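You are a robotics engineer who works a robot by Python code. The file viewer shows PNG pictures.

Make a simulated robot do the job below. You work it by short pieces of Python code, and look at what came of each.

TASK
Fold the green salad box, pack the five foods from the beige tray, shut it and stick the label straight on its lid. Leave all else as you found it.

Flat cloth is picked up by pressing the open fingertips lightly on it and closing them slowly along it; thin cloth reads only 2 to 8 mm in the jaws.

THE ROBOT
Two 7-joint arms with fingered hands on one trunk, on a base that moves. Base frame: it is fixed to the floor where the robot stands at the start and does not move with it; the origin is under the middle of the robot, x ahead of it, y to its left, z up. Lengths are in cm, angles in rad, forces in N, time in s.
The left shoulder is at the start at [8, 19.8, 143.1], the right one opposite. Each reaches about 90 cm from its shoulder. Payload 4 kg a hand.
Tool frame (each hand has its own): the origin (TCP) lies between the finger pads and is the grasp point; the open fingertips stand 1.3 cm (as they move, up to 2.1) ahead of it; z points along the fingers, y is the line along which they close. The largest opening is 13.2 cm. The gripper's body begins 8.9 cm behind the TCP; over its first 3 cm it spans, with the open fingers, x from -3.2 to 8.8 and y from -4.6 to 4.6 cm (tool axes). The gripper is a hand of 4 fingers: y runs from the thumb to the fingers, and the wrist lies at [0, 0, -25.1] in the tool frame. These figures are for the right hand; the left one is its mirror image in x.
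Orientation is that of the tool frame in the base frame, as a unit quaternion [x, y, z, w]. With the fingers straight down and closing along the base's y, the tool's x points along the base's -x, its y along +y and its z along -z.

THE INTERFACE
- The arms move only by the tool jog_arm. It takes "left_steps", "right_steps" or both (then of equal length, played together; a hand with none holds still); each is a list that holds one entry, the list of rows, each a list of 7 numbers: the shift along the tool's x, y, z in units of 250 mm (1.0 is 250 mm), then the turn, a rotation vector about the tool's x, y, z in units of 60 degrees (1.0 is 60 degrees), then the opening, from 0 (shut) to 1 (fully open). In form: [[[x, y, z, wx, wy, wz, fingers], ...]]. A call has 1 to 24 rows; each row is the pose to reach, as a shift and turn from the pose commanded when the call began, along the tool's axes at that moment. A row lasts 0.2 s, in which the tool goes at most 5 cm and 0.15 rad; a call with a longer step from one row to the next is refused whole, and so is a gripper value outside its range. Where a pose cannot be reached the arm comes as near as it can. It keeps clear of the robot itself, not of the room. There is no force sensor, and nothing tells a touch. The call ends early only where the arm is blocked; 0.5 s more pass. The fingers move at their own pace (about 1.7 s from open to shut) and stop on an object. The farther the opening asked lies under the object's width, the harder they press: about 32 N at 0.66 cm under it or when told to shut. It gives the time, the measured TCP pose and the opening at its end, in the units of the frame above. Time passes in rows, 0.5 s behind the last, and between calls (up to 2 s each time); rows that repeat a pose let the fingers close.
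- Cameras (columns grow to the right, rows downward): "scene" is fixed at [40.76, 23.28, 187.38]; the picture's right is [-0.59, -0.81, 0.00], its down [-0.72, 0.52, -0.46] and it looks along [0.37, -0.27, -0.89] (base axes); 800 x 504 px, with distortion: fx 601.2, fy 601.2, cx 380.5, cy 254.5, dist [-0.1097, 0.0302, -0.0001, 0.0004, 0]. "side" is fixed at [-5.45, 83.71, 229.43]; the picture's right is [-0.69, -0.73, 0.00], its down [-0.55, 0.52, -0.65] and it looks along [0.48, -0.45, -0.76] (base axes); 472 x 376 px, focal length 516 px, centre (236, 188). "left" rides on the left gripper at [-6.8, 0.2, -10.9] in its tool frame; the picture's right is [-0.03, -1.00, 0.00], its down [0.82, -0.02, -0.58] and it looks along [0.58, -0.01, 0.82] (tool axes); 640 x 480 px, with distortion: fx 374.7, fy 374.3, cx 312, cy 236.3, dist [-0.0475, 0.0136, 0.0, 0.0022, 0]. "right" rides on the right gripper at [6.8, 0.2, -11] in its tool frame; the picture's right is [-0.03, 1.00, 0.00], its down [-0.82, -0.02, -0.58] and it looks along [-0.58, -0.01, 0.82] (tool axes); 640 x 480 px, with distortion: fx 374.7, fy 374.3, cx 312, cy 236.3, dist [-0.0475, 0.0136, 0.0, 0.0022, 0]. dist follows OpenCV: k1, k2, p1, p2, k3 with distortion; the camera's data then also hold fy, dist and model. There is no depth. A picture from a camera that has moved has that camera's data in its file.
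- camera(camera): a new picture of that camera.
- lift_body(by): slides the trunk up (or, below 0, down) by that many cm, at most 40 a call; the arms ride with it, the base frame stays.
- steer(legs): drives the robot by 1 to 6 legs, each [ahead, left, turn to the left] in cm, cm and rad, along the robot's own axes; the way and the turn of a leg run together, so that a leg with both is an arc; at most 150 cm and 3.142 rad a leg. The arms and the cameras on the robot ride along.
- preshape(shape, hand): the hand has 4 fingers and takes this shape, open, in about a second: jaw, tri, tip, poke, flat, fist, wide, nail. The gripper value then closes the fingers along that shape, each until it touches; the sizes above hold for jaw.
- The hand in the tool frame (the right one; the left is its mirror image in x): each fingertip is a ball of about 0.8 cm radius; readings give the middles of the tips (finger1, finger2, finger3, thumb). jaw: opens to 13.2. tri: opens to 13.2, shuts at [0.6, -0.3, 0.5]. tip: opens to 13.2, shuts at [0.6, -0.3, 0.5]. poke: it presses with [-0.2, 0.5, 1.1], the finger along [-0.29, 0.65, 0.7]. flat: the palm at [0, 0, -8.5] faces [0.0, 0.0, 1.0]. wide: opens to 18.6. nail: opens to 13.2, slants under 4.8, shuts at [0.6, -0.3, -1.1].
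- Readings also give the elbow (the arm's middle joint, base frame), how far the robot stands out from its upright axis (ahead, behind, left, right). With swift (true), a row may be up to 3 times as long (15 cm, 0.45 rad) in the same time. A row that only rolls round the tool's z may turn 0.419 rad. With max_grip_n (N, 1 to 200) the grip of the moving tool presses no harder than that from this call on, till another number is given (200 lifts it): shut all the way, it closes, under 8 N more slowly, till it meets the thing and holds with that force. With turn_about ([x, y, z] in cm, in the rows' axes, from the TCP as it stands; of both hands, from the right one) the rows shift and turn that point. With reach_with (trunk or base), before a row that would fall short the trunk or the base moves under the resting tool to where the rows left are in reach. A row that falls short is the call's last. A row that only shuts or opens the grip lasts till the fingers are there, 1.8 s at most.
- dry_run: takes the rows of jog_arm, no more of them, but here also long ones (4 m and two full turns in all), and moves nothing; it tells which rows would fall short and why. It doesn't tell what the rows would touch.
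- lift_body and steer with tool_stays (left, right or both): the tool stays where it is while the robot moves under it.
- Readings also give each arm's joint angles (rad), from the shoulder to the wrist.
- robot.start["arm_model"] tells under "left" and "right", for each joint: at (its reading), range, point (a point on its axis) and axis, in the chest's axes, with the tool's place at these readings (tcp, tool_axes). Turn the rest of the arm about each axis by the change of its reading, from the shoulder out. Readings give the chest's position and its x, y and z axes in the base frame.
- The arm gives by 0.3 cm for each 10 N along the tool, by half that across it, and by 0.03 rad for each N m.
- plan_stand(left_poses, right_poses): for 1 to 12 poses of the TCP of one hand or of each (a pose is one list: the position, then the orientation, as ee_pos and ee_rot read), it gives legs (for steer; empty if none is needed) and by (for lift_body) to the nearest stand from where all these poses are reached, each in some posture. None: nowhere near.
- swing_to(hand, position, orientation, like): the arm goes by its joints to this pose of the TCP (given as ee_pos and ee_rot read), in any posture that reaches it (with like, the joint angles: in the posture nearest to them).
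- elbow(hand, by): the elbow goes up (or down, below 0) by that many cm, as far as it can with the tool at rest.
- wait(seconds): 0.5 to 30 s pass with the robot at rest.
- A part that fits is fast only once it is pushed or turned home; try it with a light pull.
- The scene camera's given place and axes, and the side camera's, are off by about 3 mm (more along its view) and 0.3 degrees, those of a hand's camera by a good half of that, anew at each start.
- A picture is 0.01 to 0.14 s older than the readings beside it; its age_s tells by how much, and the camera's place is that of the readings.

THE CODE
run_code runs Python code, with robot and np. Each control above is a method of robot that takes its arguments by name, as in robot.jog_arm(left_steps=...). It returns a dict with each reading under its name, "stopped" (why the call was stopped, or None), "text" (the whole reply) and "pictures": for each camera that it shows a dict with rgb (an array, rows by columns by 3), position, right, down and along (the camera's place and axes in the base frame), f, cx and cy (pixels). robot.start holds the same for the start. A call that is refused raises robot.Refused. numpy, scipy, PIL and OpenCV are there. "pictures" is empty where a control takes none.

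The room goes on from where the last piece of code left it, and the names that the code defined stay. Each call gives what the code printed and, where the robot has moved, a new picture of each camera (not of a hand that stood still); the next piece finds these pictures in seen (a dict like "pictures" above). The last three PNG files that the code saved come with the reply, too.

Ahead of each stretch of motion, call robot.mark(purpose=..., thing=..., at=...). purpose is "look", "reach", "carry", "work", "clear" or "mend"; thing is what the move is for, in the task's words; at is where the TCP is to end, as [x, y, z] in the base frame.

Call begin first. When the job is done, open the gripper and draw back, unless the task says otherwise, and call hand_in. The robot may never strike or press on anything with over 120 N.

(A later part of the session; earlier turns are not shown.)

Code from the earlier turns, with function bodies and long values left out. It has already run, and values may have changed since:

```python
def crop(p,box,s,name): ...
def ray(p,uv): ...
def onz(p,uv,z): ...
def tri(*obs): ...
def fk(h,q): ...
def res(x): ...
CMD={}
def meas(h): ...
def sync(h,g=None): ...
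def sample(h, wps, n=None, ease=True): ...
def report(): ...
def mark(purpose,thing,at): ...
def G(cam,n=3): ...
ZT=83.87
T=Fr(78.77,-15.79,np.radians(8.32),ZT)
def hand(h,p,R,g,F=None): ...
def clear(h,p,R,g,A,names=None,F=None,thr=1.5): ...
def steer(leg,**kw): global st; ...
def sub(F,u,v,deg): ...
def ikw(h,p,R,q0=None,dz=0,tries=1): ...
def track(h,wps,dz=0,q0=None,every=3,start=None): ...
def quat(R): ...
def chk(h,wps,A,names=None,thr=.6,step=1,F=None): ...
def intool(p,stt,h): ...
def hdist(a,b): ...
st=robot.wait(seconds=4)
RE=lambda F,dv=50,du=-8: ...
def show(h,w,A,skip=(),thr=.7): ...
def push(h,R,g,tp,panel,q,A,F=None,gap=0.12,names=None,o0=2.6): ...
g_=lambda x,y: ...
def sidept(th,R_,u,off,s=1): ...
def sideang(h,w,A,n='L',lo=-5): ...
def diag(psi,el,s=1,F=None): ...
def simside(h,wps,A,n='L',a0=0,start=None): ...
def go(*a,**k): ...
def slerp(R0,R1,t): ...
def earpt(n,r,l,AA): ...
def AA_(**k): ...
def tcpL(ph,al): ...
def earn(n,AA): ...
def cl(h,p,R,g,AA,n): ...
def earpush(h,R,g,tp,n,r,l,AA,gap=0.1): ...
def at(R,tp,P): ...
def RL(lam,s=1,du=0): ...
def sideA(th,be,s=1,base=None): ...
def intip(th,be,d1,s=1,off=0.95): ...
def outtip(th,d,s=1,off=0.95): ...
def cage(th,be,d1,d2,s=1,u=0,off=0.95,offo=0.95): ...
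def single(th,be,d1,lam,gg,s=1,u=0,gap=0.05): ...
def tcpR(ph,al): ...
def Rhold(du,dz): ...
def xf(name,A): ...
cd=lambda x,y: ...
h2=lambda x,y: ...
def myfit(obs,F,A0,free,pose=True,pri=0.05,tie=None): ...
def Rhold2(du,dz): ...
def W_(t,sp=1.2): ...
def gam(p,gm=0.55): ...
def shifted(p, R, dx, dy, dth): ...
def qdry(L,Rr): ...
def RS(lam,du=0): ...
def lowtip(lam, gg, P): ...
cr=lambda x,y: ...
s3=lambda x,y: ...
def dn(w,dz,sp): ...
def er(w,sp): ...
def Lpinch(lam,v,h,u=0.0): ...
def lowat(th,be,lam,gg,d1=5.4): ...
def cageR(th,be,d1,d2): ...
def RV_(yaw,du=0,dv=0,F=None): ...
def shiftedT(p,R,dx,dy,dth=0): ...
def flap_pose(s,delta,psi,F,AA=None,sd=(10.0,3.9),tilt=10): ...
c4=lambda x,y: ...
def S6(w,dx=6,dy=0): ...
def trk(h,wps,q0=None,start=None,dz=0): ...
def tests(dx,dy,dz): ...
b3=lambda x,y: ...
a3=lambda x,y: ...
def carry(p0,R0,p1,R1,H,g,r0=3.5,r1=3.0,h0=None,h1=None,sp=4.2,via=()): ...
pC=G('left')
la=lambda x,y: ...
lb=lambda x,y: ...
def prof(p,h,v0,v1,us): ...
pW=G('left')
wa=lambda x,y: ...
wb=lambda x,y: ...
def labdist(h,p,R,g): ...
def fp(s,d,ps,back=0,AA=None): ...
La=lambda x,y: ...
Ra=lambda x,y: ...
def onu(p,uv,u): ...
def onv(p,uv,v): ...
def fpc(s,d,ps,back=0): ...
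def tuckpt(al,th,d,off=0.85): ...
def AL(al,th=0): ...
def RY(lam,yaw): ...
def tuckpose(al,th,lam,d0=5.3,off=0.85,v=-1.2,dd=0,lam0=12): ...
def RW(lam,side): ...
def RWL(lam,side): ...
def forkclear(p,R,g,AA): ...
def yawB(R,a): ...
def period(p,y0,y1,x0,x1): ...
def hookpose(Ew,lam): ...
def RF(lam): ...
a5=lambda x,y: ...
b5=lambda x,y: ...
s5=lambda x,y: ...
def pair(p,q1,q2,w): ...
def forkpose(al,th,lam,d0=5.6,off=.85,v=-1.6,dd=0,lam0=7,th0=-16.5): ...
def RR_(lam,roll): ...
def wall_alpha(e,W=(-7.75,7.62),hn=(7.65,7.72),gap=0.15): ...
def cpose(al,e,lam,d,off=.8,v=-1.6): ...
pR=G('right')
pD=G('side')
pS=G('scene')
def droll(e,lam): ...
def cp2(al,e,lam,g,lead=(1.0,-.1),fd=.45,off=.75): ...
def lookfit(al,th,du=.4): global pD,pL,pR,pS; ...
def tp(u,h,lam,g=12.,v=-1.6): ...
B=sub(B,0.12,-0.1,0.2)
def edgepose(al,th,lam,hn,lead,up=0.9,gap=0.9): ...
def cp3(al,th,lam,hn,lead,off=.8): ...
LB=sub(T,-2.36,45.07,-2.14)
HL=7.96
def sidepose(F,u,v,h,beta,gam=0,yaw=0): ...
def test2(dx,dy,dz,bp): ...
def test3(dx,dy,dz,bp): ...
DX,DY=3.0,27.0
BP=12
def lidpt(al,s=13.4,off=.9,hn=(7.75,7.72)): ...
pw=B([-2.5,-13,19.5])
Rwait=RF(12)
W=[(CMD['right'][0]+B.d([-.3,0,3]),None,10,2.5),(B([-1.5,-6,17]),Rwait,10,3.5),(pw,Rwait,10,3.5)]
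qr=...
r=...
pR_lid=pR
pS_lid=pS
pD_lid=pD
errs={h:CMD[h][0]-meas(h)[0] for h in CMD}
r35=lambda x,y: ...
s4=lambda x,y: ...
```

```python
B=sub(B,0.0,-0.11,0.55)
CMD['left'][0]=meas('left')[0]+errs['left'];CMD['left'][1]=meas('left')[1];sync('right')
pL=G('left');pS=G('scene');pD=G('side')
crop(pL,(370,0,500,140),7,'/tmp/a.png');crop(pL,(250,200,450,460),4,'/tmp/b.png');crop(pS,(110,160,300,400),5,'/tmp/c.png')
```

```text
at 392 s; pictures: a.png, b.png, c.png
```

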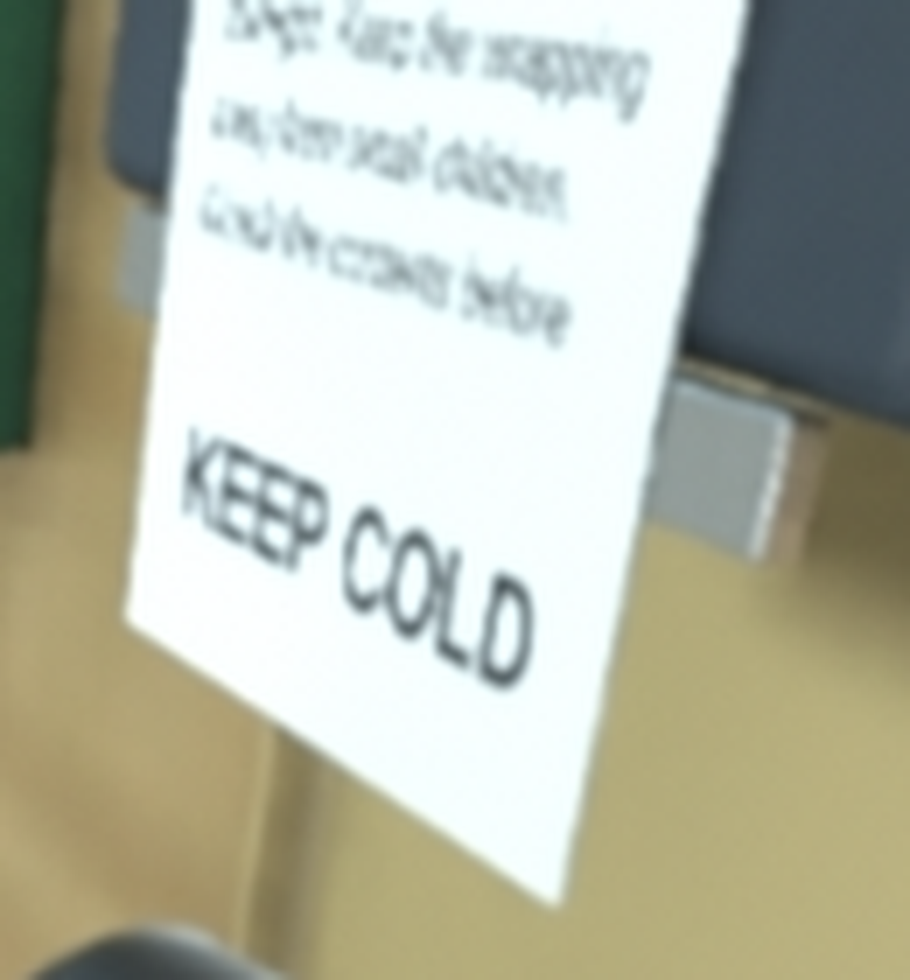

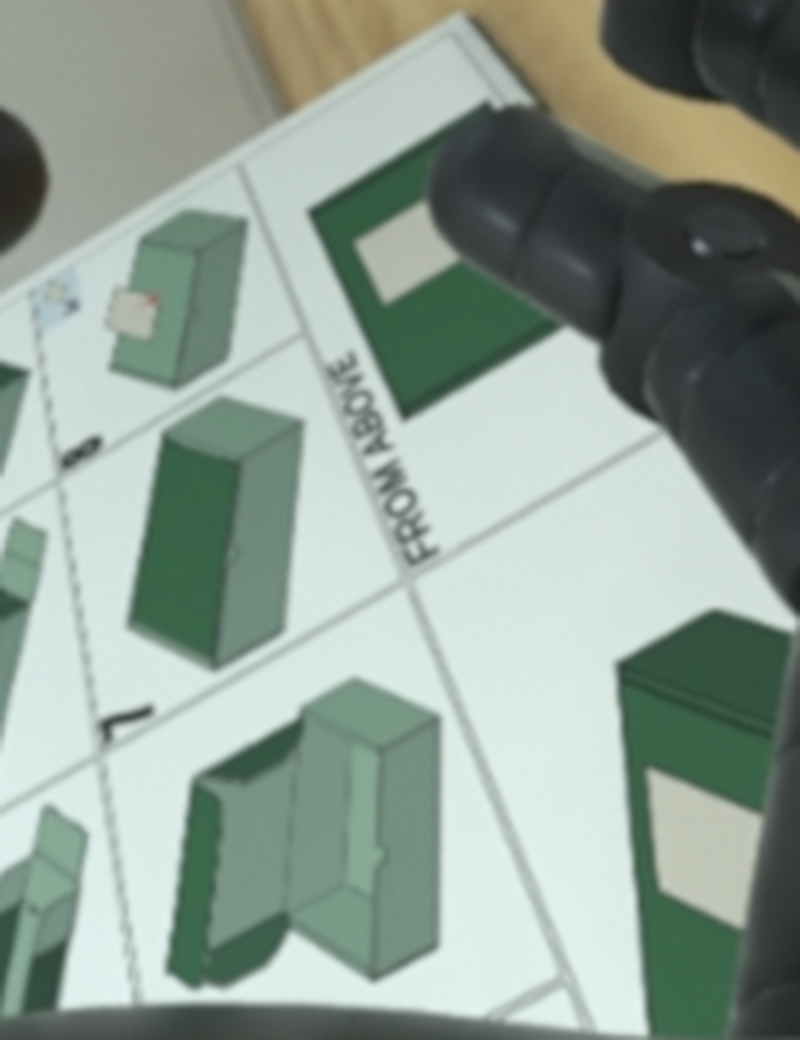

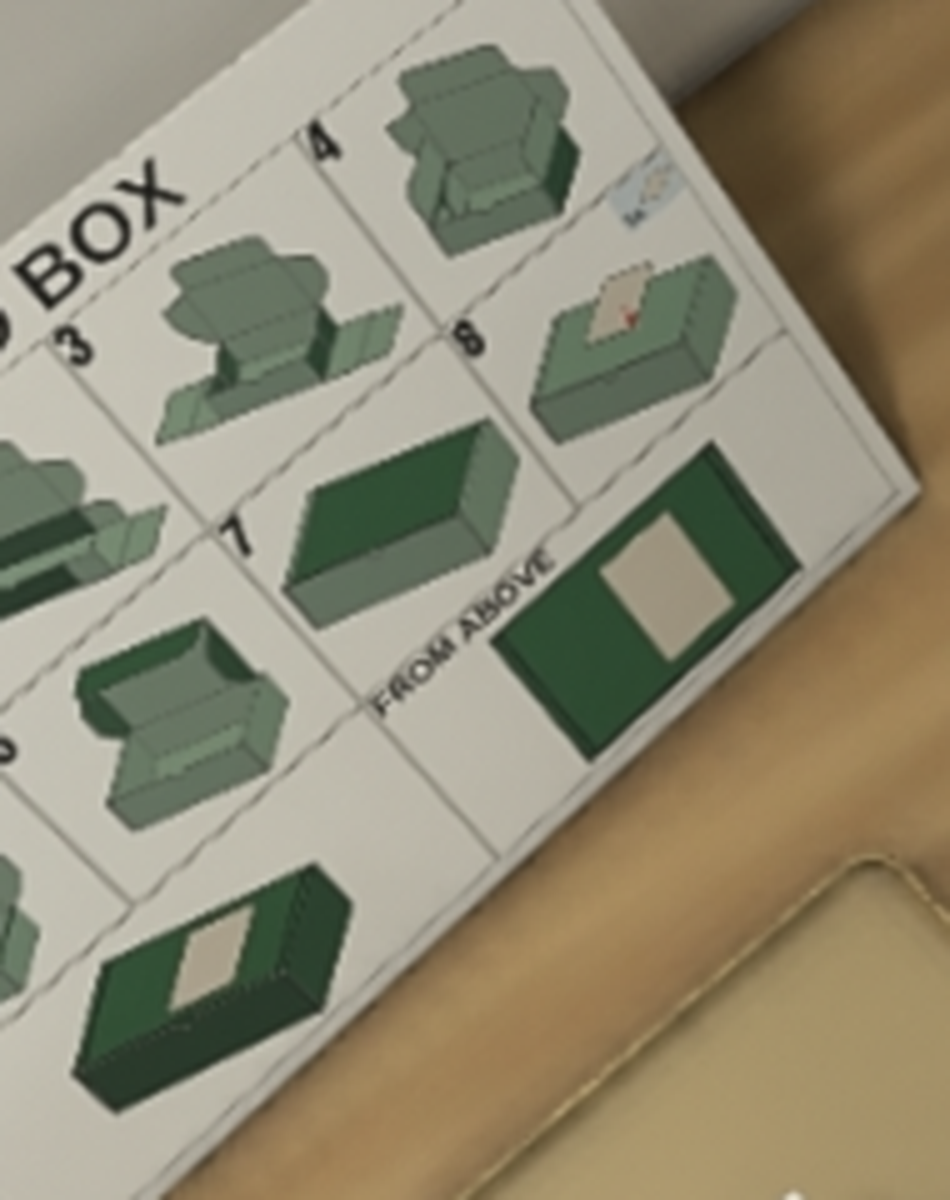

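```python
l7=lambda x,y:(370+(x+.5)/7-.5,(y+.5)/7-.5)
for n,q,qw,qc in[('far L',(558,908),(132,670),(183,540)),('far R',(125,623),(322,215),(92,229))]:
    X,e=tri((pL,l7(*q)),(pW,wb(*qw)),(pC,la(*qc)));print(n,LB.inv(X).round(2),e,LB.inv(onz(pL,l7(*q),ZT+HL)).round(2))
print('plate',LB.inv(onz(pL,l7(760,560),ZT+7.85)).round(2),LB.inv(onz(pL,l7(785,415),ZT+7.85)).round(2),LB.inv(onz(pL,l7(800,570),ZT+7.55)).round(2))
def dispclear(p,R,g):
    X,r_,lab=hand('left',p,R,g,LB);o={}
    for n,lo,hi in[('body',(-14.3,-5.9,0),(-3.25,6.2,7.9)),('plate',(-3.3,-5.1,7.5),(-2.4,5.4,7.9)),('label',(-11.5,-3.84,7.9),(0,3.84,7.98)),('tray',(-30,-30,0),(30,30,1.1))]:
        d=np.linalg.norm(np.maximum(np.maximum(np.array(lo)-X,X-np.array(hi)),0),axis=1)-r_;o[n]=(round(float(d.min()),2),lab[d.argmin()])
    return o
for v,g in((8,3.4),(5,3.4),(2.4,3.4),(2.4,1.5),(2.4,0)): print(v,g,dispclear(*sidepose(LB,-1.15,v,HL,BP),g))
```

```text
far L [-0.06  3.64  8.08] [array([-0.2,  2.2]), array([ 1.7, -0.3]), array([-0.1, -0. ])] [-0.09  3.43  7.96]
far R [-0.03 -4.02  8.11] [array([0.5, 1.5]), array([2.8, 0.2]), array([-0.6, -0. ])] [-0.01 -4.49  7.96]
plate [-2.55  4.5   7.85] [-3.32  4.4   7.85] [-2.48  4.48  7.55]
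8 3.4 {'body': (2.33, 'T3.0'), 'plate': (2.69, 'F3.0'), 'label': (3.57, 'F3.0'), 'tray': (2.31, 'T1.0')}
5 3.4 {'body': (1.26, 'T2.6'), 'plate': (1.55, 'T3.0'), 'label': (1.71, 'F3.0'), 'tray': (2.31, 'T1.0')}
2.4 3.4 {'body': (1.14, 'T1.6'), 'plate': (1.55, 'T3.0'), 'label': (1.59, 'T3.0'), 'tray': (2.31, 'T1.0')}
2.4 1.5 {'body': (1.13, 'T1.4'), 'plate': (0.84, 'T3.0'), 'label': (0.66, 'T3.0'), 'tray': (2.67, 'T1.0')}
2.4 0 {'body': (1.12, 'T1.4'), 'plate': (0.49, 'T3.0'), 'label': (-0.08, 'T3.0'), 'tray': (2.95, 'T1.0')}
at 392 s; pictures: none, as the robot has not moved
```

```python
LB=sub(LB,-0.05,-0.18,0);HL=8.03
p1,R1=sidepose(LB,-1.15,6.3,HL+0.5,BP)
W=[(sidepose(LB,-1.0,7.8,HL+3,BP)[0],R1,3.2,3),(p1,R1,3.0,2)]
r=qdry(W,None);print(r,track('left',W))
if r.startswith('every'):
    mark('reach','label',sidepose(LB,-1.15,2.5,HL,BP)[0]);go(W,None)
    pL2=G('left');print(LB.inv(meas('left')[0]))
```

```text
every row is in reach (0.0, array([ 0.37,  0.46,  0.45,  0.27,  2.08, -2.33, -1.19]))
left tcp [ 7.94 46.59  8.58] err [ 0.02  0.35 -0.05] rot [-0.2 -0.2 -0.1] w 2.92 q [ 0.38  0.46  0.44  0.3   2.1  -2.36 -1.17]
   tips [[6.06, 45.75, 10.69], [9.67, 45.46, 10.72], [9.64, 46.47, 6.25], [6.17, 46.78, 6.21]]
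right tcp [ -3.02 -13.14  19.62] err [ 0.02  0.02 -0.01] rot [0. 0. 0.] w 10.08 q [ 0.69 -0.2   1.46  0.8   2.35  2.44 -1.61]
   tips [[-8.63, -14.79, 17.88], [-8.57, -11.26, 17.93], [2.77, -11.44, 20.24], [2.76, -14.98, 20.26]]
clock 394.5 stopped None trunk [-76.0, 8.0]
[0.64  7.143 8.58 ]
at 395 s; pictures: scene, left, side
```

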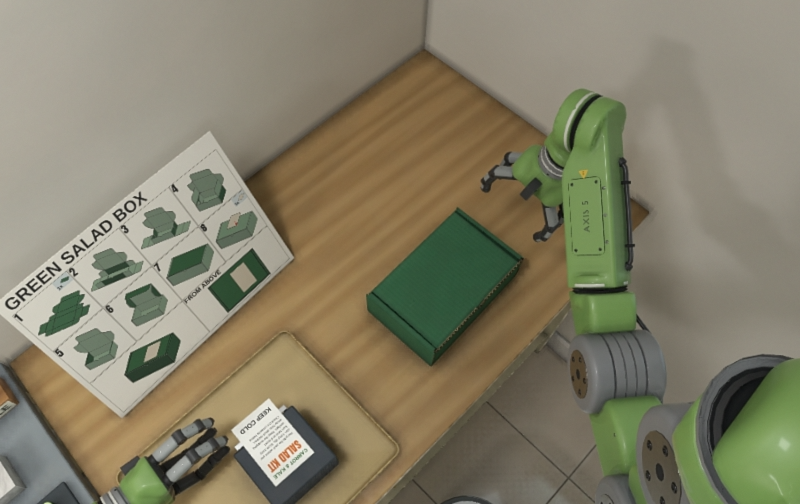

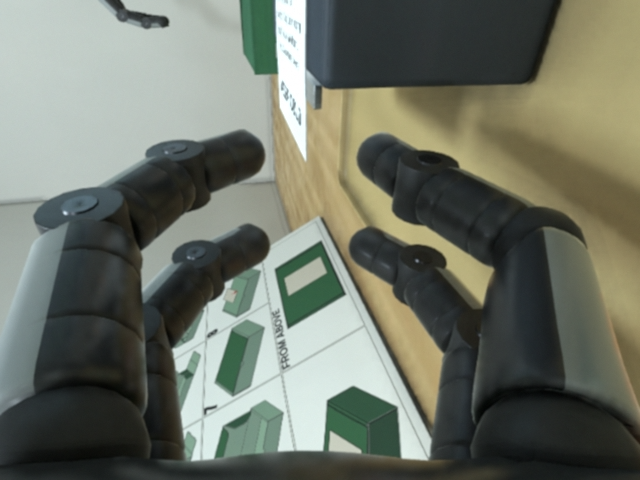

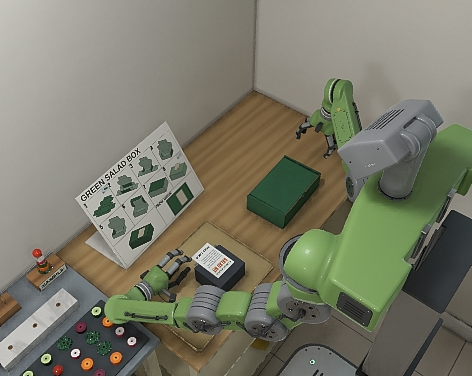

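```python
crop(pL2,(260,40,360,180),7,'/tmp/a.png')
X,e=tri((pL,l7(558,908)),(pL2,(306.6,160)));print(LB.inv(X).round(2),e, onv_ if False else '')
o=LB.inv(np.array(pL2['position']))
for q,v in(((306.6,160),3.84),((277.3,98),-3.84)):
    d=LB.R.T@ray(pL2,q);print((o+d*(v-o[1])/d[1]).round(2))
```

```text
[-0.08  3.64  7.99] [array([-0.1, -0.6]), array([0.2, 0.7])] 
[-0.2   3.84  8.04]
[-0.61 -3.84  8.22]
at 395 s; pictures: a.png
```

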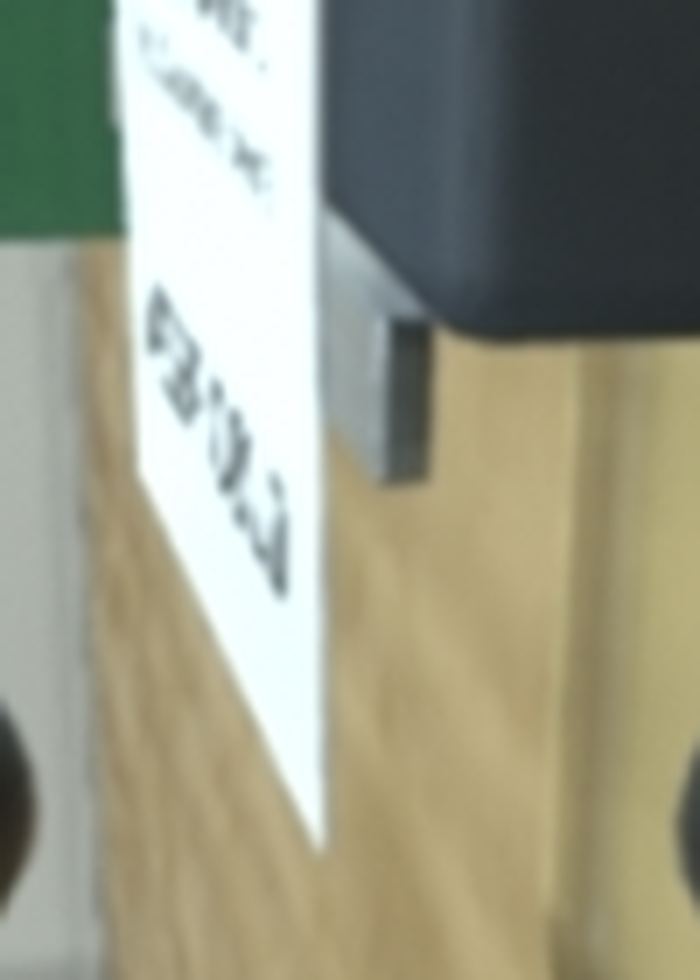

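```python
PU,PV=-1.22,2.15
p1,R1=sidepose(LB,PU,PV-.3,8.05,BP)
W=[(p1+LB.d([0,1.5,.15]),R1,2.6,2.2),(p1,R1,2.0,1.5)]
r=qdry(W,None);print(r)
if r.startswith('every'):
    mark('reach','label',p1);go(W,None,rep=False)
    go([(None,None,0,-1)],None,max_grip_n=12)
    print(LB.inv(meas('left')[0]));pL=G('left');pS=G('scene');crop(pS,(190,370,360,504),5,'/tmp/a.png')
```

```text
every row is in reach
left tcp [ 7.54 42.03  8.15] err [ 0.01  0.22 -0.  ] rot [-0.3 -0.3 -0. ] w 0.01 q [ 0.29  0.35  0.5   0.37  2.07 -2.25 -1.18]
   tips [[5.71, 41.49, 8.74], [9.36, 41.26, 8.65], [9.4, 41.37, 7.59], [5.7, 41.76, 7.42]]
right tcp [ -3.04 -13.18  19.61] err [ 0.01 -0.02 -0.02] rot [0. 0. 0.] w 10.08 q [ 0.69 -0.2   1.46  0.8   2.35  2.44 -1.61]
   tips [[-8.64, -14.82, 17.87], [-8.59, -11.29, 17.92], [2.76, -11.48, 20.23], [2.74, -15.02, 20.25]]
clock 396.7 stopped None trunk [-76.0, 8.0]
[0.576 2.563 8.15 ]
at 397 s; pictures: scene, left, side, a.png
```

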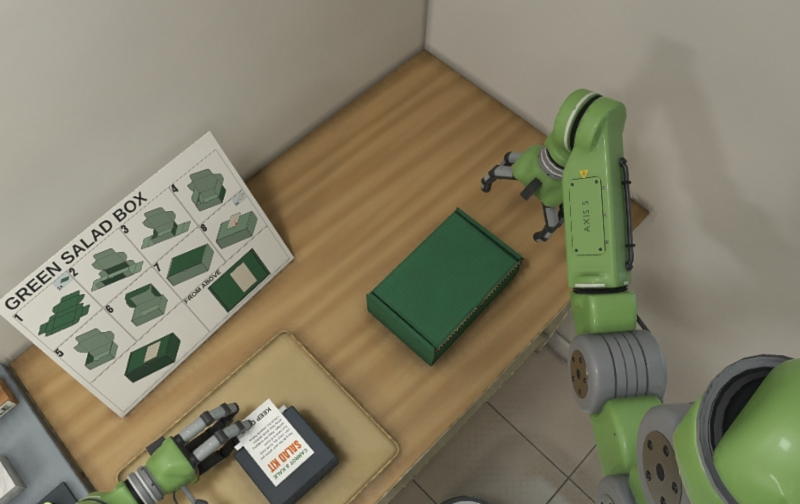

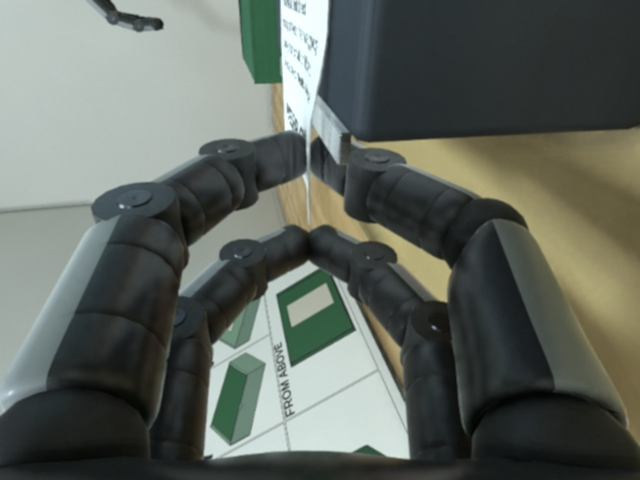

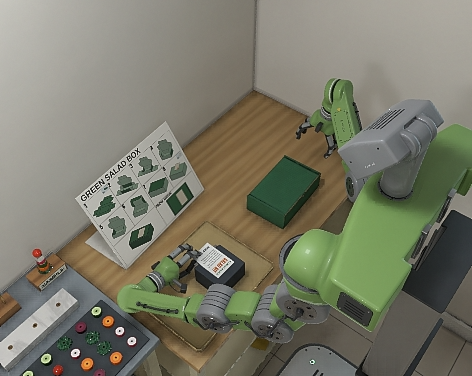

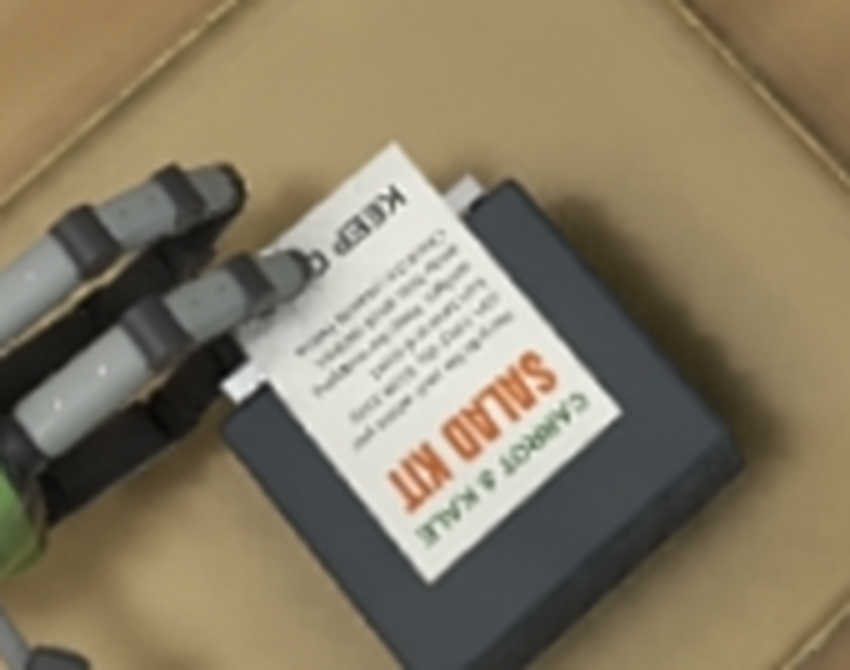

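```python
W=[]
for f_ in np.linspace(0,1,7)[1:]:
    p,R=sidepose(LB,PU-2.5*f_,PV-.3,8.05+6.6*f_,BP-6*f_,38*min(1,f_*1.15));W.append((p,R,0,-1))
r=qdry(W,None);print(r,track('left',W));print([dispclear(*w[:3]) for w in W[:2]])
if r.startswith('every'):
    mark('work','label',W[-1][0]);go(W,None)
    pL=G('left');pS=G('scene');pD=G('side');crop(pS,(190,370,360,504),5,'/tmp/a.png');crop(pD,(150,215,260,300),8,'/tmp/b.png')
```

```text
every row is in reach (0.0, array([ 0.33,  0.01,  0.73,  0.73,  2.32, -2.34, -1.5 ]))
[{'body': (0.94, 'T2.8'), 'plate': (0.09, 'T2.6'), 'label': (-0.76, 'T2.6'), 'tray': (4.07, 'T1.0')}, {'body': (0.87, 'T1.8'), 'plate': (0.02, 'T1.8'), 'label': (-0.77, 'T2.0'), 'tray': (5.16, 'T1.0')}]
left tcp [ 4.63 42.11 15.96] err [0.   0.08 0.16] rot [ 0.  -0.2 -0.1] w 0.01 q [ 0.33 -0.    0.76  0.72  2.33 -2.35 -1.49]
   tips [[2.85, 41.66, 15.31], [5.71, 41.44, 17.55], [6.31, 41.55, 16.69], [3.41, 41.91, 14.44]]
right tcp [ -3.05 -13.16  19.62] err [-0.   -0.01 -0.01] rot [0. 0. 0.] w 10.08 q [ 0.69 -0.2   1.46  0.8   2.34  2.44 -1.61]
   tips [[-8.65, -14.81, 17.88], [-8.6, -11.28, 17.93], [2.75, -11.47, 20.24], [2.73, -15.01, 20.26]]
clock 398.3 stopped None trunk [-76.0, 8.0]
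at 398 s; pictures: scene, left, side, a.png, b.png
```

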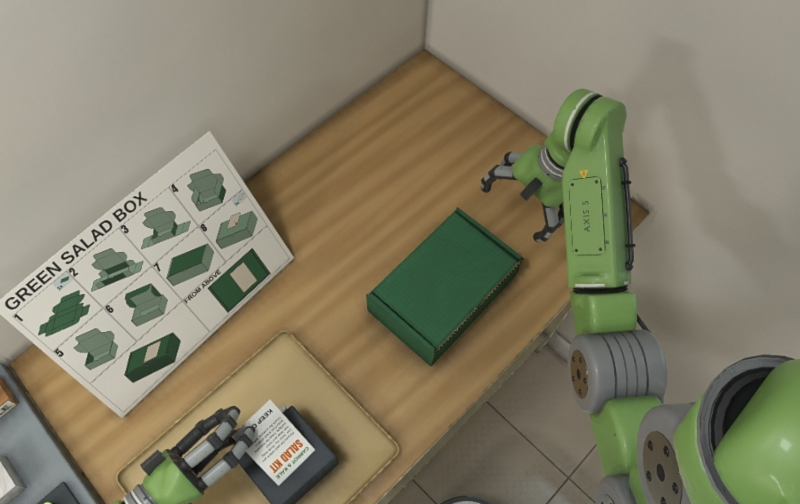

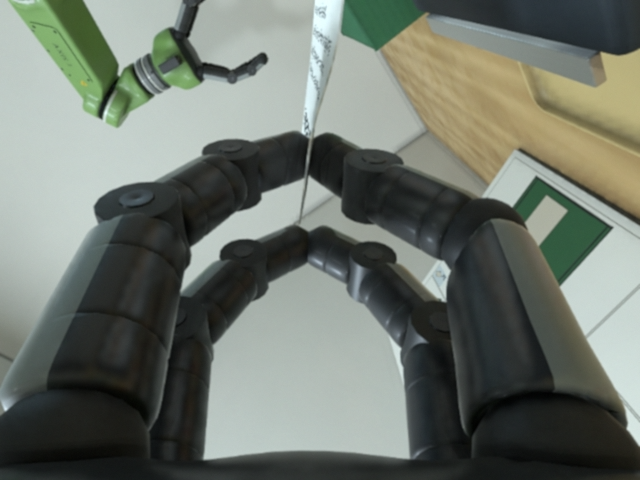

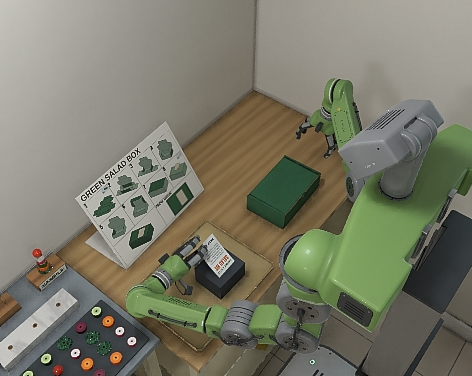

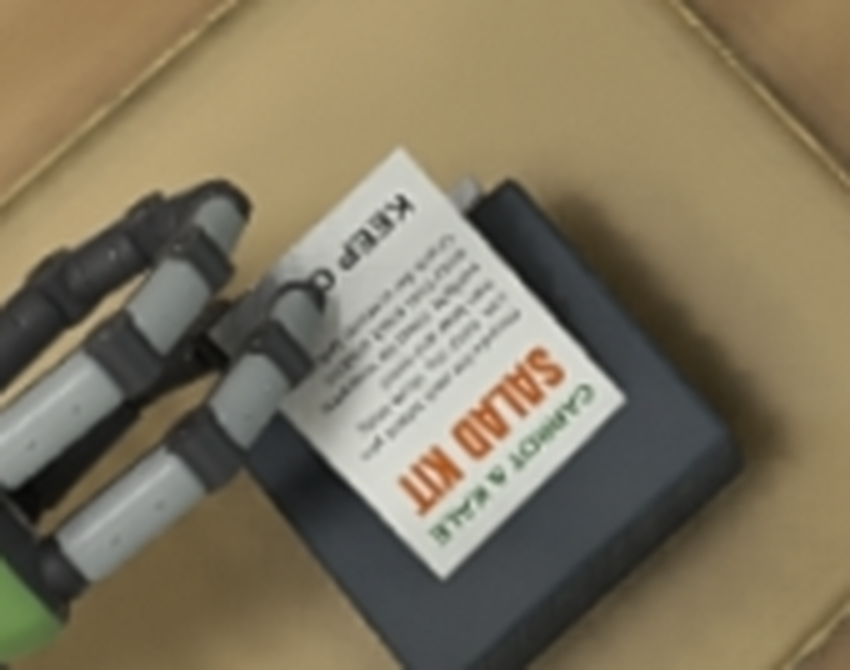

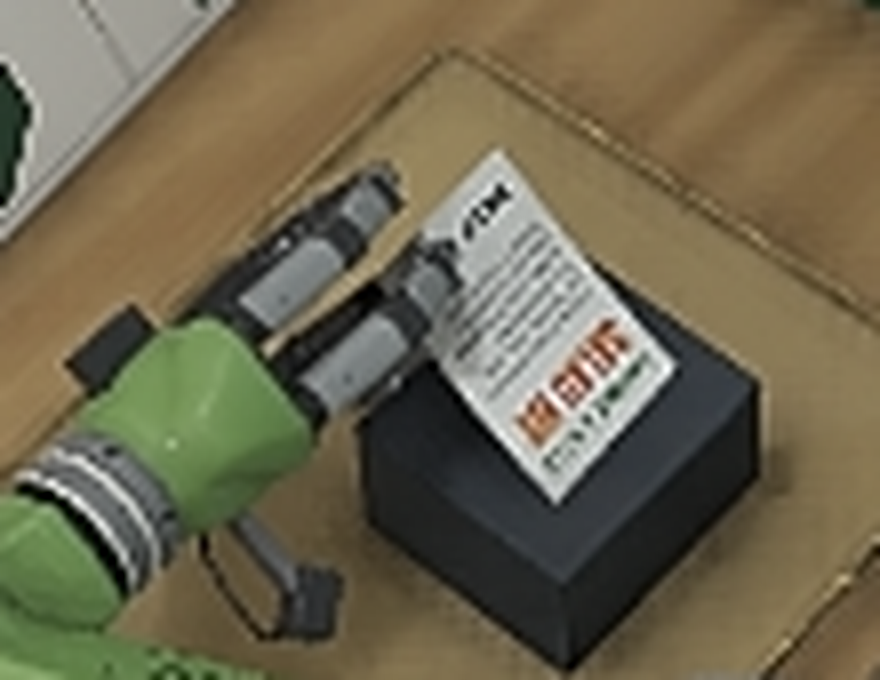

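```python
sa=lambda x,y:(190+(x+.5)/5-.5,370+(y+.5)/5-.5);sb=lambda x,y:(150+(x+.5)/8-.5,215+(y+.5)/8-.5)
p,R=meas('left');pin=p+R@np.array([-1.8,0,.4]);print('pinch',LB.inv(pin).round(2))
for n,q1,q2 in[('near L',(443,581),(556,505)),('near R',(627,400),(679,367)),('far R',(401,146),(499,148))]:
    X,e=tri((pS,sa(*q1)),(pD,sb(*q2)));print(n,LB.inv(X).round(2),e,(R.T@(X-pin)).round(2))
# same corners while it lay on the dispenser, as a check of this camera pair
crop(pD_lid,(150,215,260,300),8,'/tmp/b.png') if False else None
print([LB.inv(onz(pS,sa(*q),ZT+8.0)).round(2).tolist() for q in[(429,584),(622,411),(395,141)]],[LB.inv(onz(pS,sa(*q),ZT+8.0)).round(2).tolist() for q in[(443,581),(627,400)]])
```

```text
pinch [-3.73  2.03 14.81]
near L [-11.59   3.79   7.82] [array([-0.3, -0.1]), array([0.1, 0.1])] [-10.51  -0.82  -1.66]
near R [-11.23  -3.86   8.04] [array([-0.1, -0.1]), array([0.1, 0. ])] [-10.08  -0.07   5.95]
far R [-2.51 -3.42 15.32] [array([-0.1, -0. ]), array([0., 0.])] [1.28 0.22 5.45]
[[-11.46, 4.13, 8.0], [-11.4, -3.54, 8.0], [-0.03, -3.51, 8.0]] [[-11.67, 3.76, 8.0], [-11.24, -3.87, 8.0]]
at 398 s; pictures: none, as the robot has not moved
```

```python
GAM,BET,YW=38,5,-2.7
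W=[sidepose(LB,PU-2.4,PV-.3,17.0,6,GAM)+(0,2.2),sidepose(LB,PU-2.4,PV-5,18,6,GAM)+(0,3.5),sidepose(B,2.1,4,18,BET,GAM,YW)+(0,4),sidepose(B,2.1,-.35,17.0,BET,GAM,YW)+(0,2.5)]
r=qdry(W,None);print(r,len(sample('left',W)),track('left',W),hdist(W[-1][:3],tuple(CMD['right'])))
print(ikw('left',*sidepose(B,2.1,-.35,14.4,0,GAM,YW),track('left',W)[1]),ikw('left',*sidepose(B,5.5,-.35,15.5,5,GAM,YW),track('left',W)[1]))
if r.startswith('every'):
    mark('carry','label',sidepose(B,2.1,-.35,14.4,BET,GAM,YW)[0]);go(W,None)
    pL=G('left');pR=G('right');pS=G('scene');pD=G('side');crop(pS,(370,220,510,350),6,'/tmp/a.png');crop(pD,(240,140,330,230),9,'/tmp/b.png');crop(pR,(200,150,440,360),4,'/tmp/c.png')
```

```text
every row is in reach 13 (0.0, array([-0.58,  0.36,  0.5 ,  0.6 ,  1.87, -1.09, -2.04])) (9.4, 'F3.0', 'T3.0')
(np.float64(5.608141606929382e-05), array([-0.564,  0.579,  0.229,  0.456,  2.095, -1.214, -2.26 ])) (np.float64(4.512319853693936e-05), array([-0.542,  0.612,  0.263,  0.444,  1.971, -1.142, -2.184]))
left tcp [ 3.23  0.19 18.08] err [-0.29  0.11 -0.06] rot [ 0.1  0.  -0.3] w 0.01 q [-0.58  0.33  0.48  0.67  1.85 -1.1  -2.  ]
   tips [[1.45, -0.28, 17.44], [4.32, -0.44, 19.67], [4.92, -0.34, 18.81], [2.01, -0.03, 16.57]]
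right tcp [ -3.05 -13.3   19.61] err [-0.01 -0.14 -0.02] rot [0. 0. 0.] w 10.08 q [ 0.69 -0.2   1.46  0.8   2.34  2.45 -1.61]
   tips [[-8.66, -14.94, 17.87], [-8.6, -11.41, 17.92], [2.75, -11.6, 20.23], [2.73, -15.14, 20.25]]
clock 401.4 stopped None trunk [-76.0, 8.0]
at 401 s; pictures: scene, left, side, a.png, b.png, c.png
```

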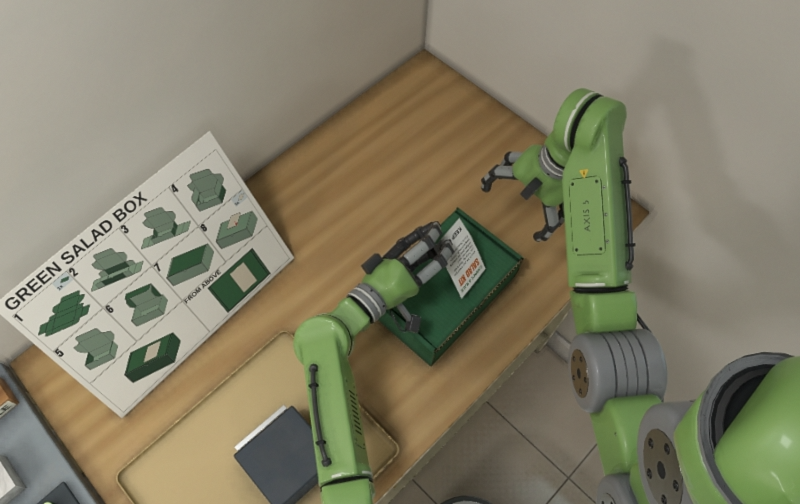

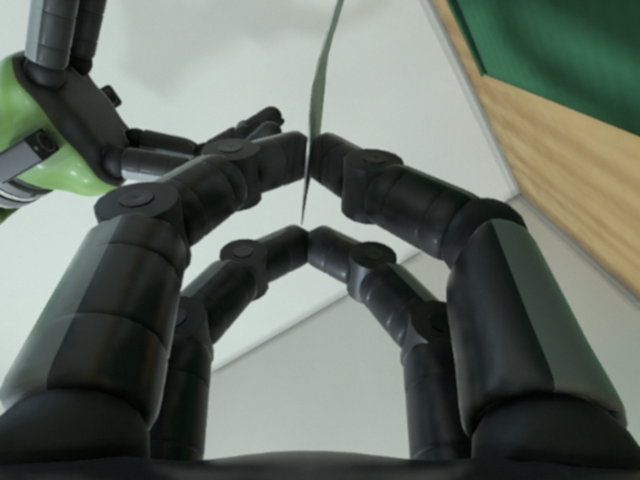

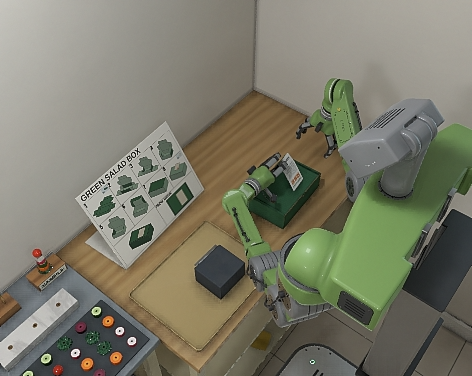

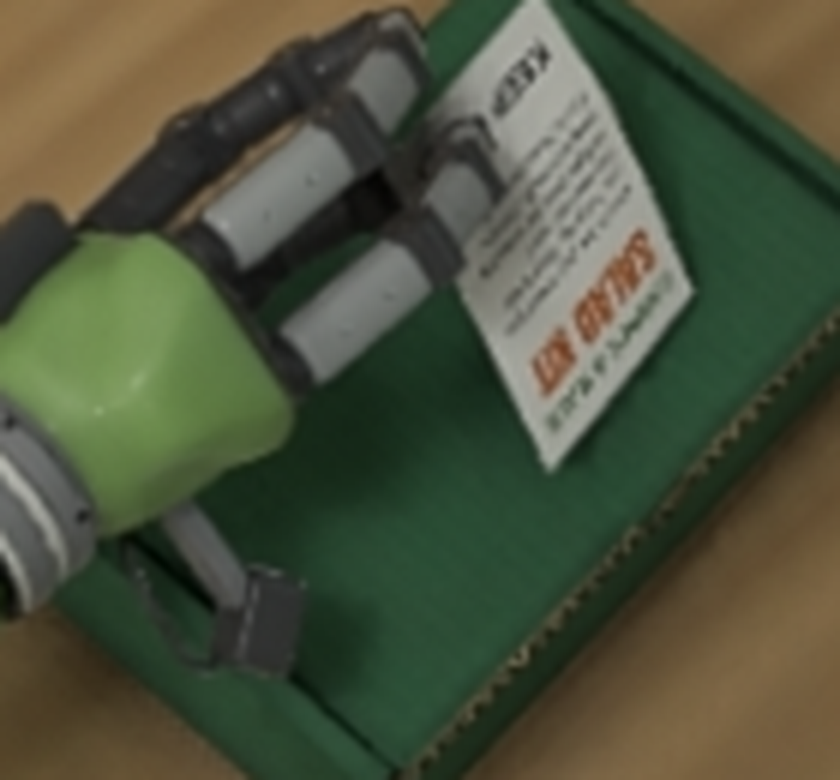

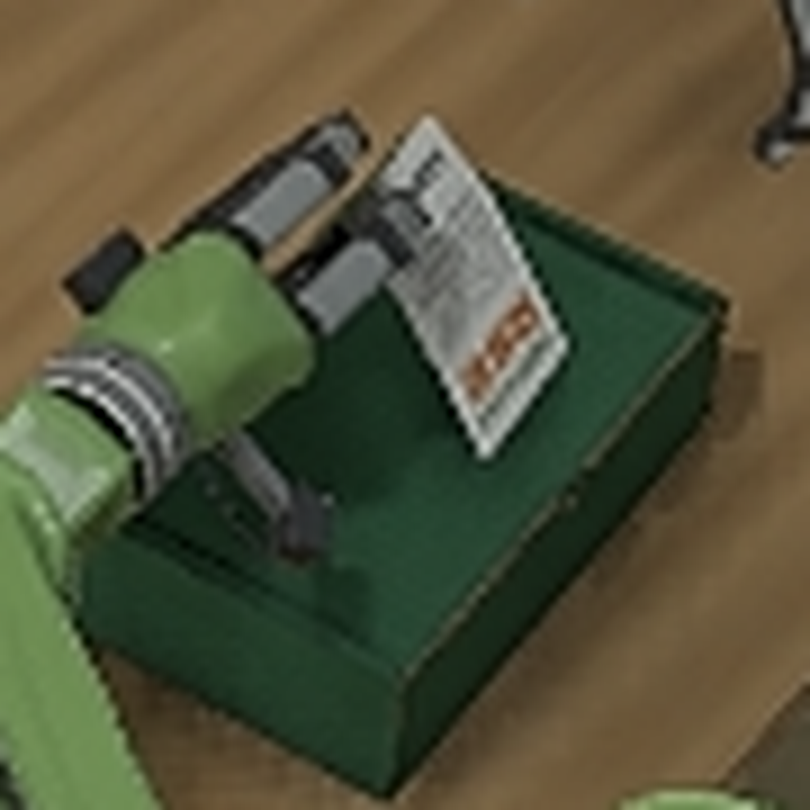

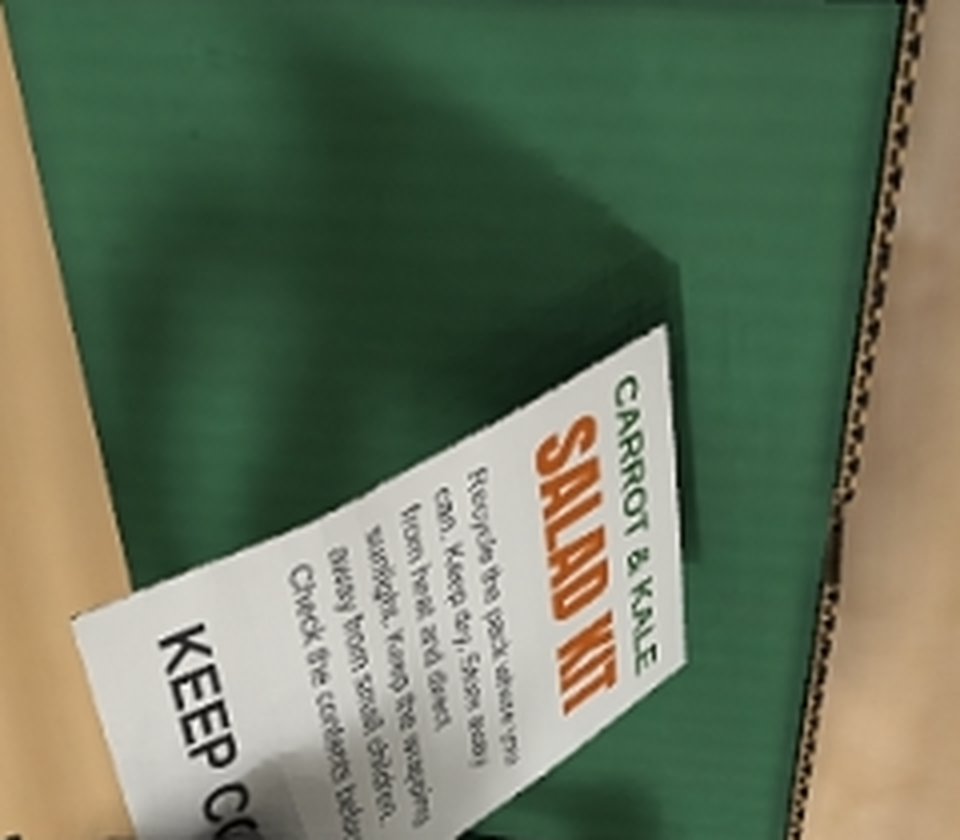

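```python
ca=lambda x,y:(370+(x+.5)/6-.5,220+(y+.5)/6-.5);cb=lambda x,y:(240+(x+.5)/9-.5,140+(y+.5)/9-.5);cc=lambda x,y:(200+(x+.5)/4-.5,150+(y+.5)/4-.5)
p,R=meas('left');pin=p+R@np.array([-1.8,0,.4]);print('pinch',B.inv(pin).round(2))
LC_={}
for n,q1,q2,q3 in[('near L',(550,475),(485,464),(687,663)),('near R',(695,292),(571,349),(666,322)),('far R',(538,-12),(429,114),(70,618))]:
    X,e=tri((pS,ca(*q1)),(pD,cb(*q2)),(pR,cc(*q3)));LC_[n]=B.inv(X);print(n,B.inv(X).round(2),e,(R.T@(X-pin)).round(2))
# lid corners as the right camera sees them now
crop(pR,(180,100,450,390),3.5,'/tmp/a.png')
```

```text
pinch [ 1.81 -0.13 16.94]
near L [-4.92  2.18  9.12] [array([-0.2,  0.2]), array([-0. , -0.1]), array([ 0.4, -0.2])] [-10.22  -2.13  -1.75]
near R [-4.15 -5.48  8.36] [array([-0.1,  0.2]), array([-0.2, -0.2]), array([ 1.3, -0.4])] [-9.74 -2.77  5.94]
far R [ 3.26 -5.61 17.06] [array([-0.2,  0.1]), array([-0.1, -0.2]), array([ 1.5, -0.4])] [ 1.45 -0.5   5.46]
at 401 s; pictures: a.png
```

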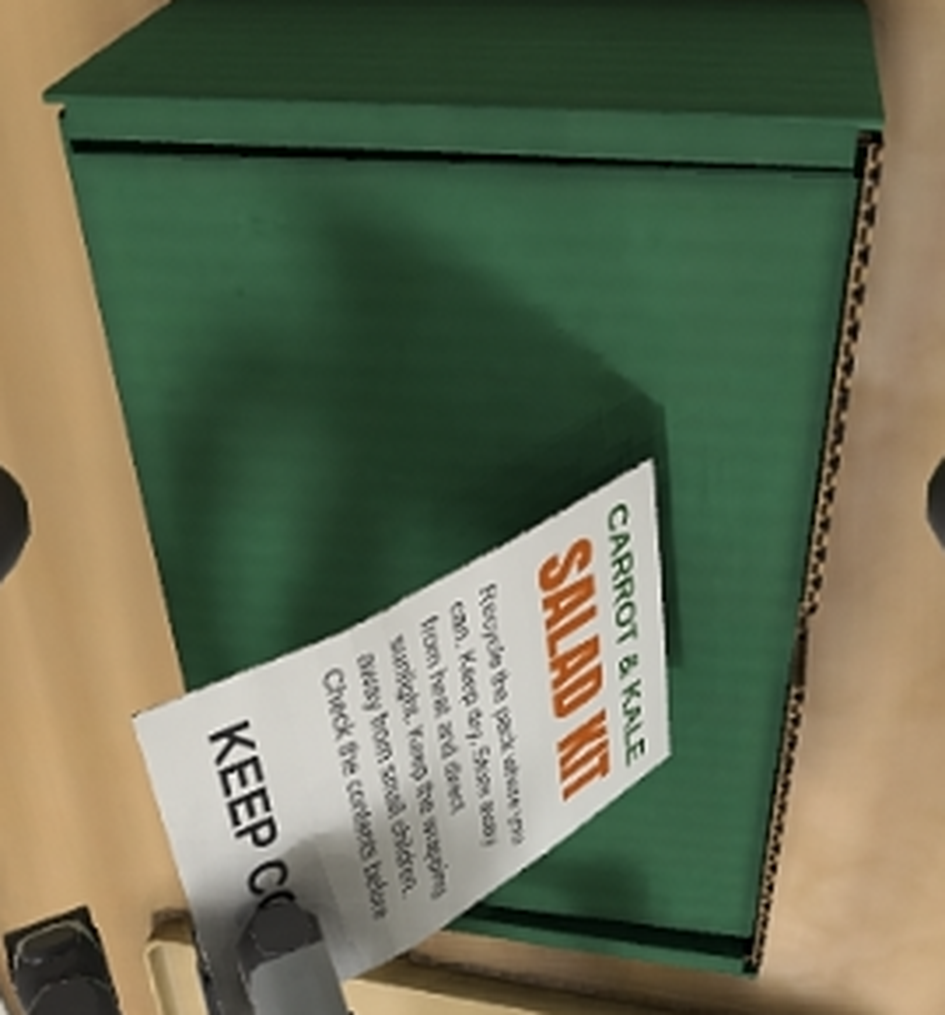

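```python
r36=lambda x,y:(180+(x+.5)/3.5-.5,100+(y+.5)/3.5-.5)
print([B.inv(onz(pR,r36(*q),ZT+h))[:2].round(2).tolist() for q,h in[((73,153),7.83),((853,179),7.52),((741,936),7.48)]])
hL=np.array([-10.22,-2.13,-1.75]);hR=np.array([-9.74,-2.77,5.94]);hF=np.array([1.45,-.5,5.46])
def pred(gam,be,yw,k=1.0):
    R=B.R.T@sidepose(B,0,0,0,be,gam,yw)[1];s=np.array([1,k,1]);return R@(hL*s),R@(hR*s),R@(hF*s)
from scipy.optimize import least_squares
for gam,k in((38,1),(30,1.08),(26,1.12)):
    f=lambda x:(lambda a:[a[0][0]-a[1][0],a[0][2]-a[1][2]])(pred(gam,x[0],x[1],k))
    x=least_squares(f,[0,0]).x;a=pred(gam,*x,k);print(gam,x.round(1),[v.round(2).tolist() for v in a])
```

```text
[[7.55, -11.13], [-7.26, -11.12], [-7.13, 10.66]]
38 [-2.  -4.5] [[-6.55, 2.2, -8.02], [-6.55, -5.53, -8.02], [0.9, -5.56, 0.65]]
30 [-3.1 -4.1] [[-7.52, 2.17, -7.18], [-7.52, -5.57, -7.18], [0.98, -5.57, 0.51]]
26 [-3.6 -4. ] [[-7.96, 2.15, -6.72], [-7.96, -5.59, -6.72], [1.02, -5.57, 0.44]]
at 401 s; pictures: none, as the robot has not moved
```

```python
GAM,BET,YW=27,-3.5,-4.0
W=[sidepose(B,2.3,-.45,16.4,0,33,-3.5)+(0,-1.5),sidepose(B,2.54,-.53,15.25,BET,GAM,YW)+(0,-1.5)]
r=qdry(W,None);print(r,track('left',W),clear('left',*W[-1][:3],AL(0,88),thr=3))
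print(ikw('left',*sidepose(B,3.4,-.5,13.2,BET,GAM,YW),track('left',W)[1]))
def looklabel():
    global pL,pR,pS,pD
    pL=G('left');pR=G('right');pS=G('scene');pD=G('side');crop(pS,(370,210,510,340),6,'/tmp/a.png');crop(pD,(240,140,330,230),9,'/tmp/b.png');crop(pR,(200,150,440,360),4,'/tmp/c.png')
if r.startswith('every'):
    mark('carry','label',W[-1][0]);go(W,None);looklabel()
```

```text
every row is in reach (0.0, array([-0.55,  0.88, -0.09,  0.34,  2.24, -1.36, -2.18])) {'lid': (2.59, 'palm'), 'earBL': (2.86, 'palm'), 'dustL': (2.59, 'palm'), 'outL': (2.54, 'palm'), 'topL': (2.5, 'palm'), 'inL': (2.5, 'palm')}
(np.float64(1.07577262768405), array([-0.544,  0.953, -0.211,  0.329,  2.246, -1.332, -2.245]))
left tcp [ 4.03 -0.16 15.97] err [-0.16 -0.01 -0.07] rot [ 0.2 -0.   0. ] w 0.01 q [-0.55  0.84 -0.02  0.3   2.24 -1.36 -2.18]
   tips [[2.13, -0.51, 15.74], [5.37, -0.74, 17.39], [5.79, -0.79, 16.43], [2.51, -0.4, 14.76]]
right tcp [ -3.08 -13.25  19.65] err [-0.04 -0.09  0.02] rot [0. 0. 0.] w 10.08 q [ 0.69 -0.2   1.47  0.8   2.34  2.45 -1.61]
   tips [[-8.69, -14.9, 17.91], [-8.63, -11.37, 17.96], [2.71, -11.56, 20.27], [2.69, -15.1, 20.29]]
clock 403.3 stopped None trunk [-76.0, 8.0]
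at 403 s; pictures: scene, left, side, a.png, b.png, c.png
```

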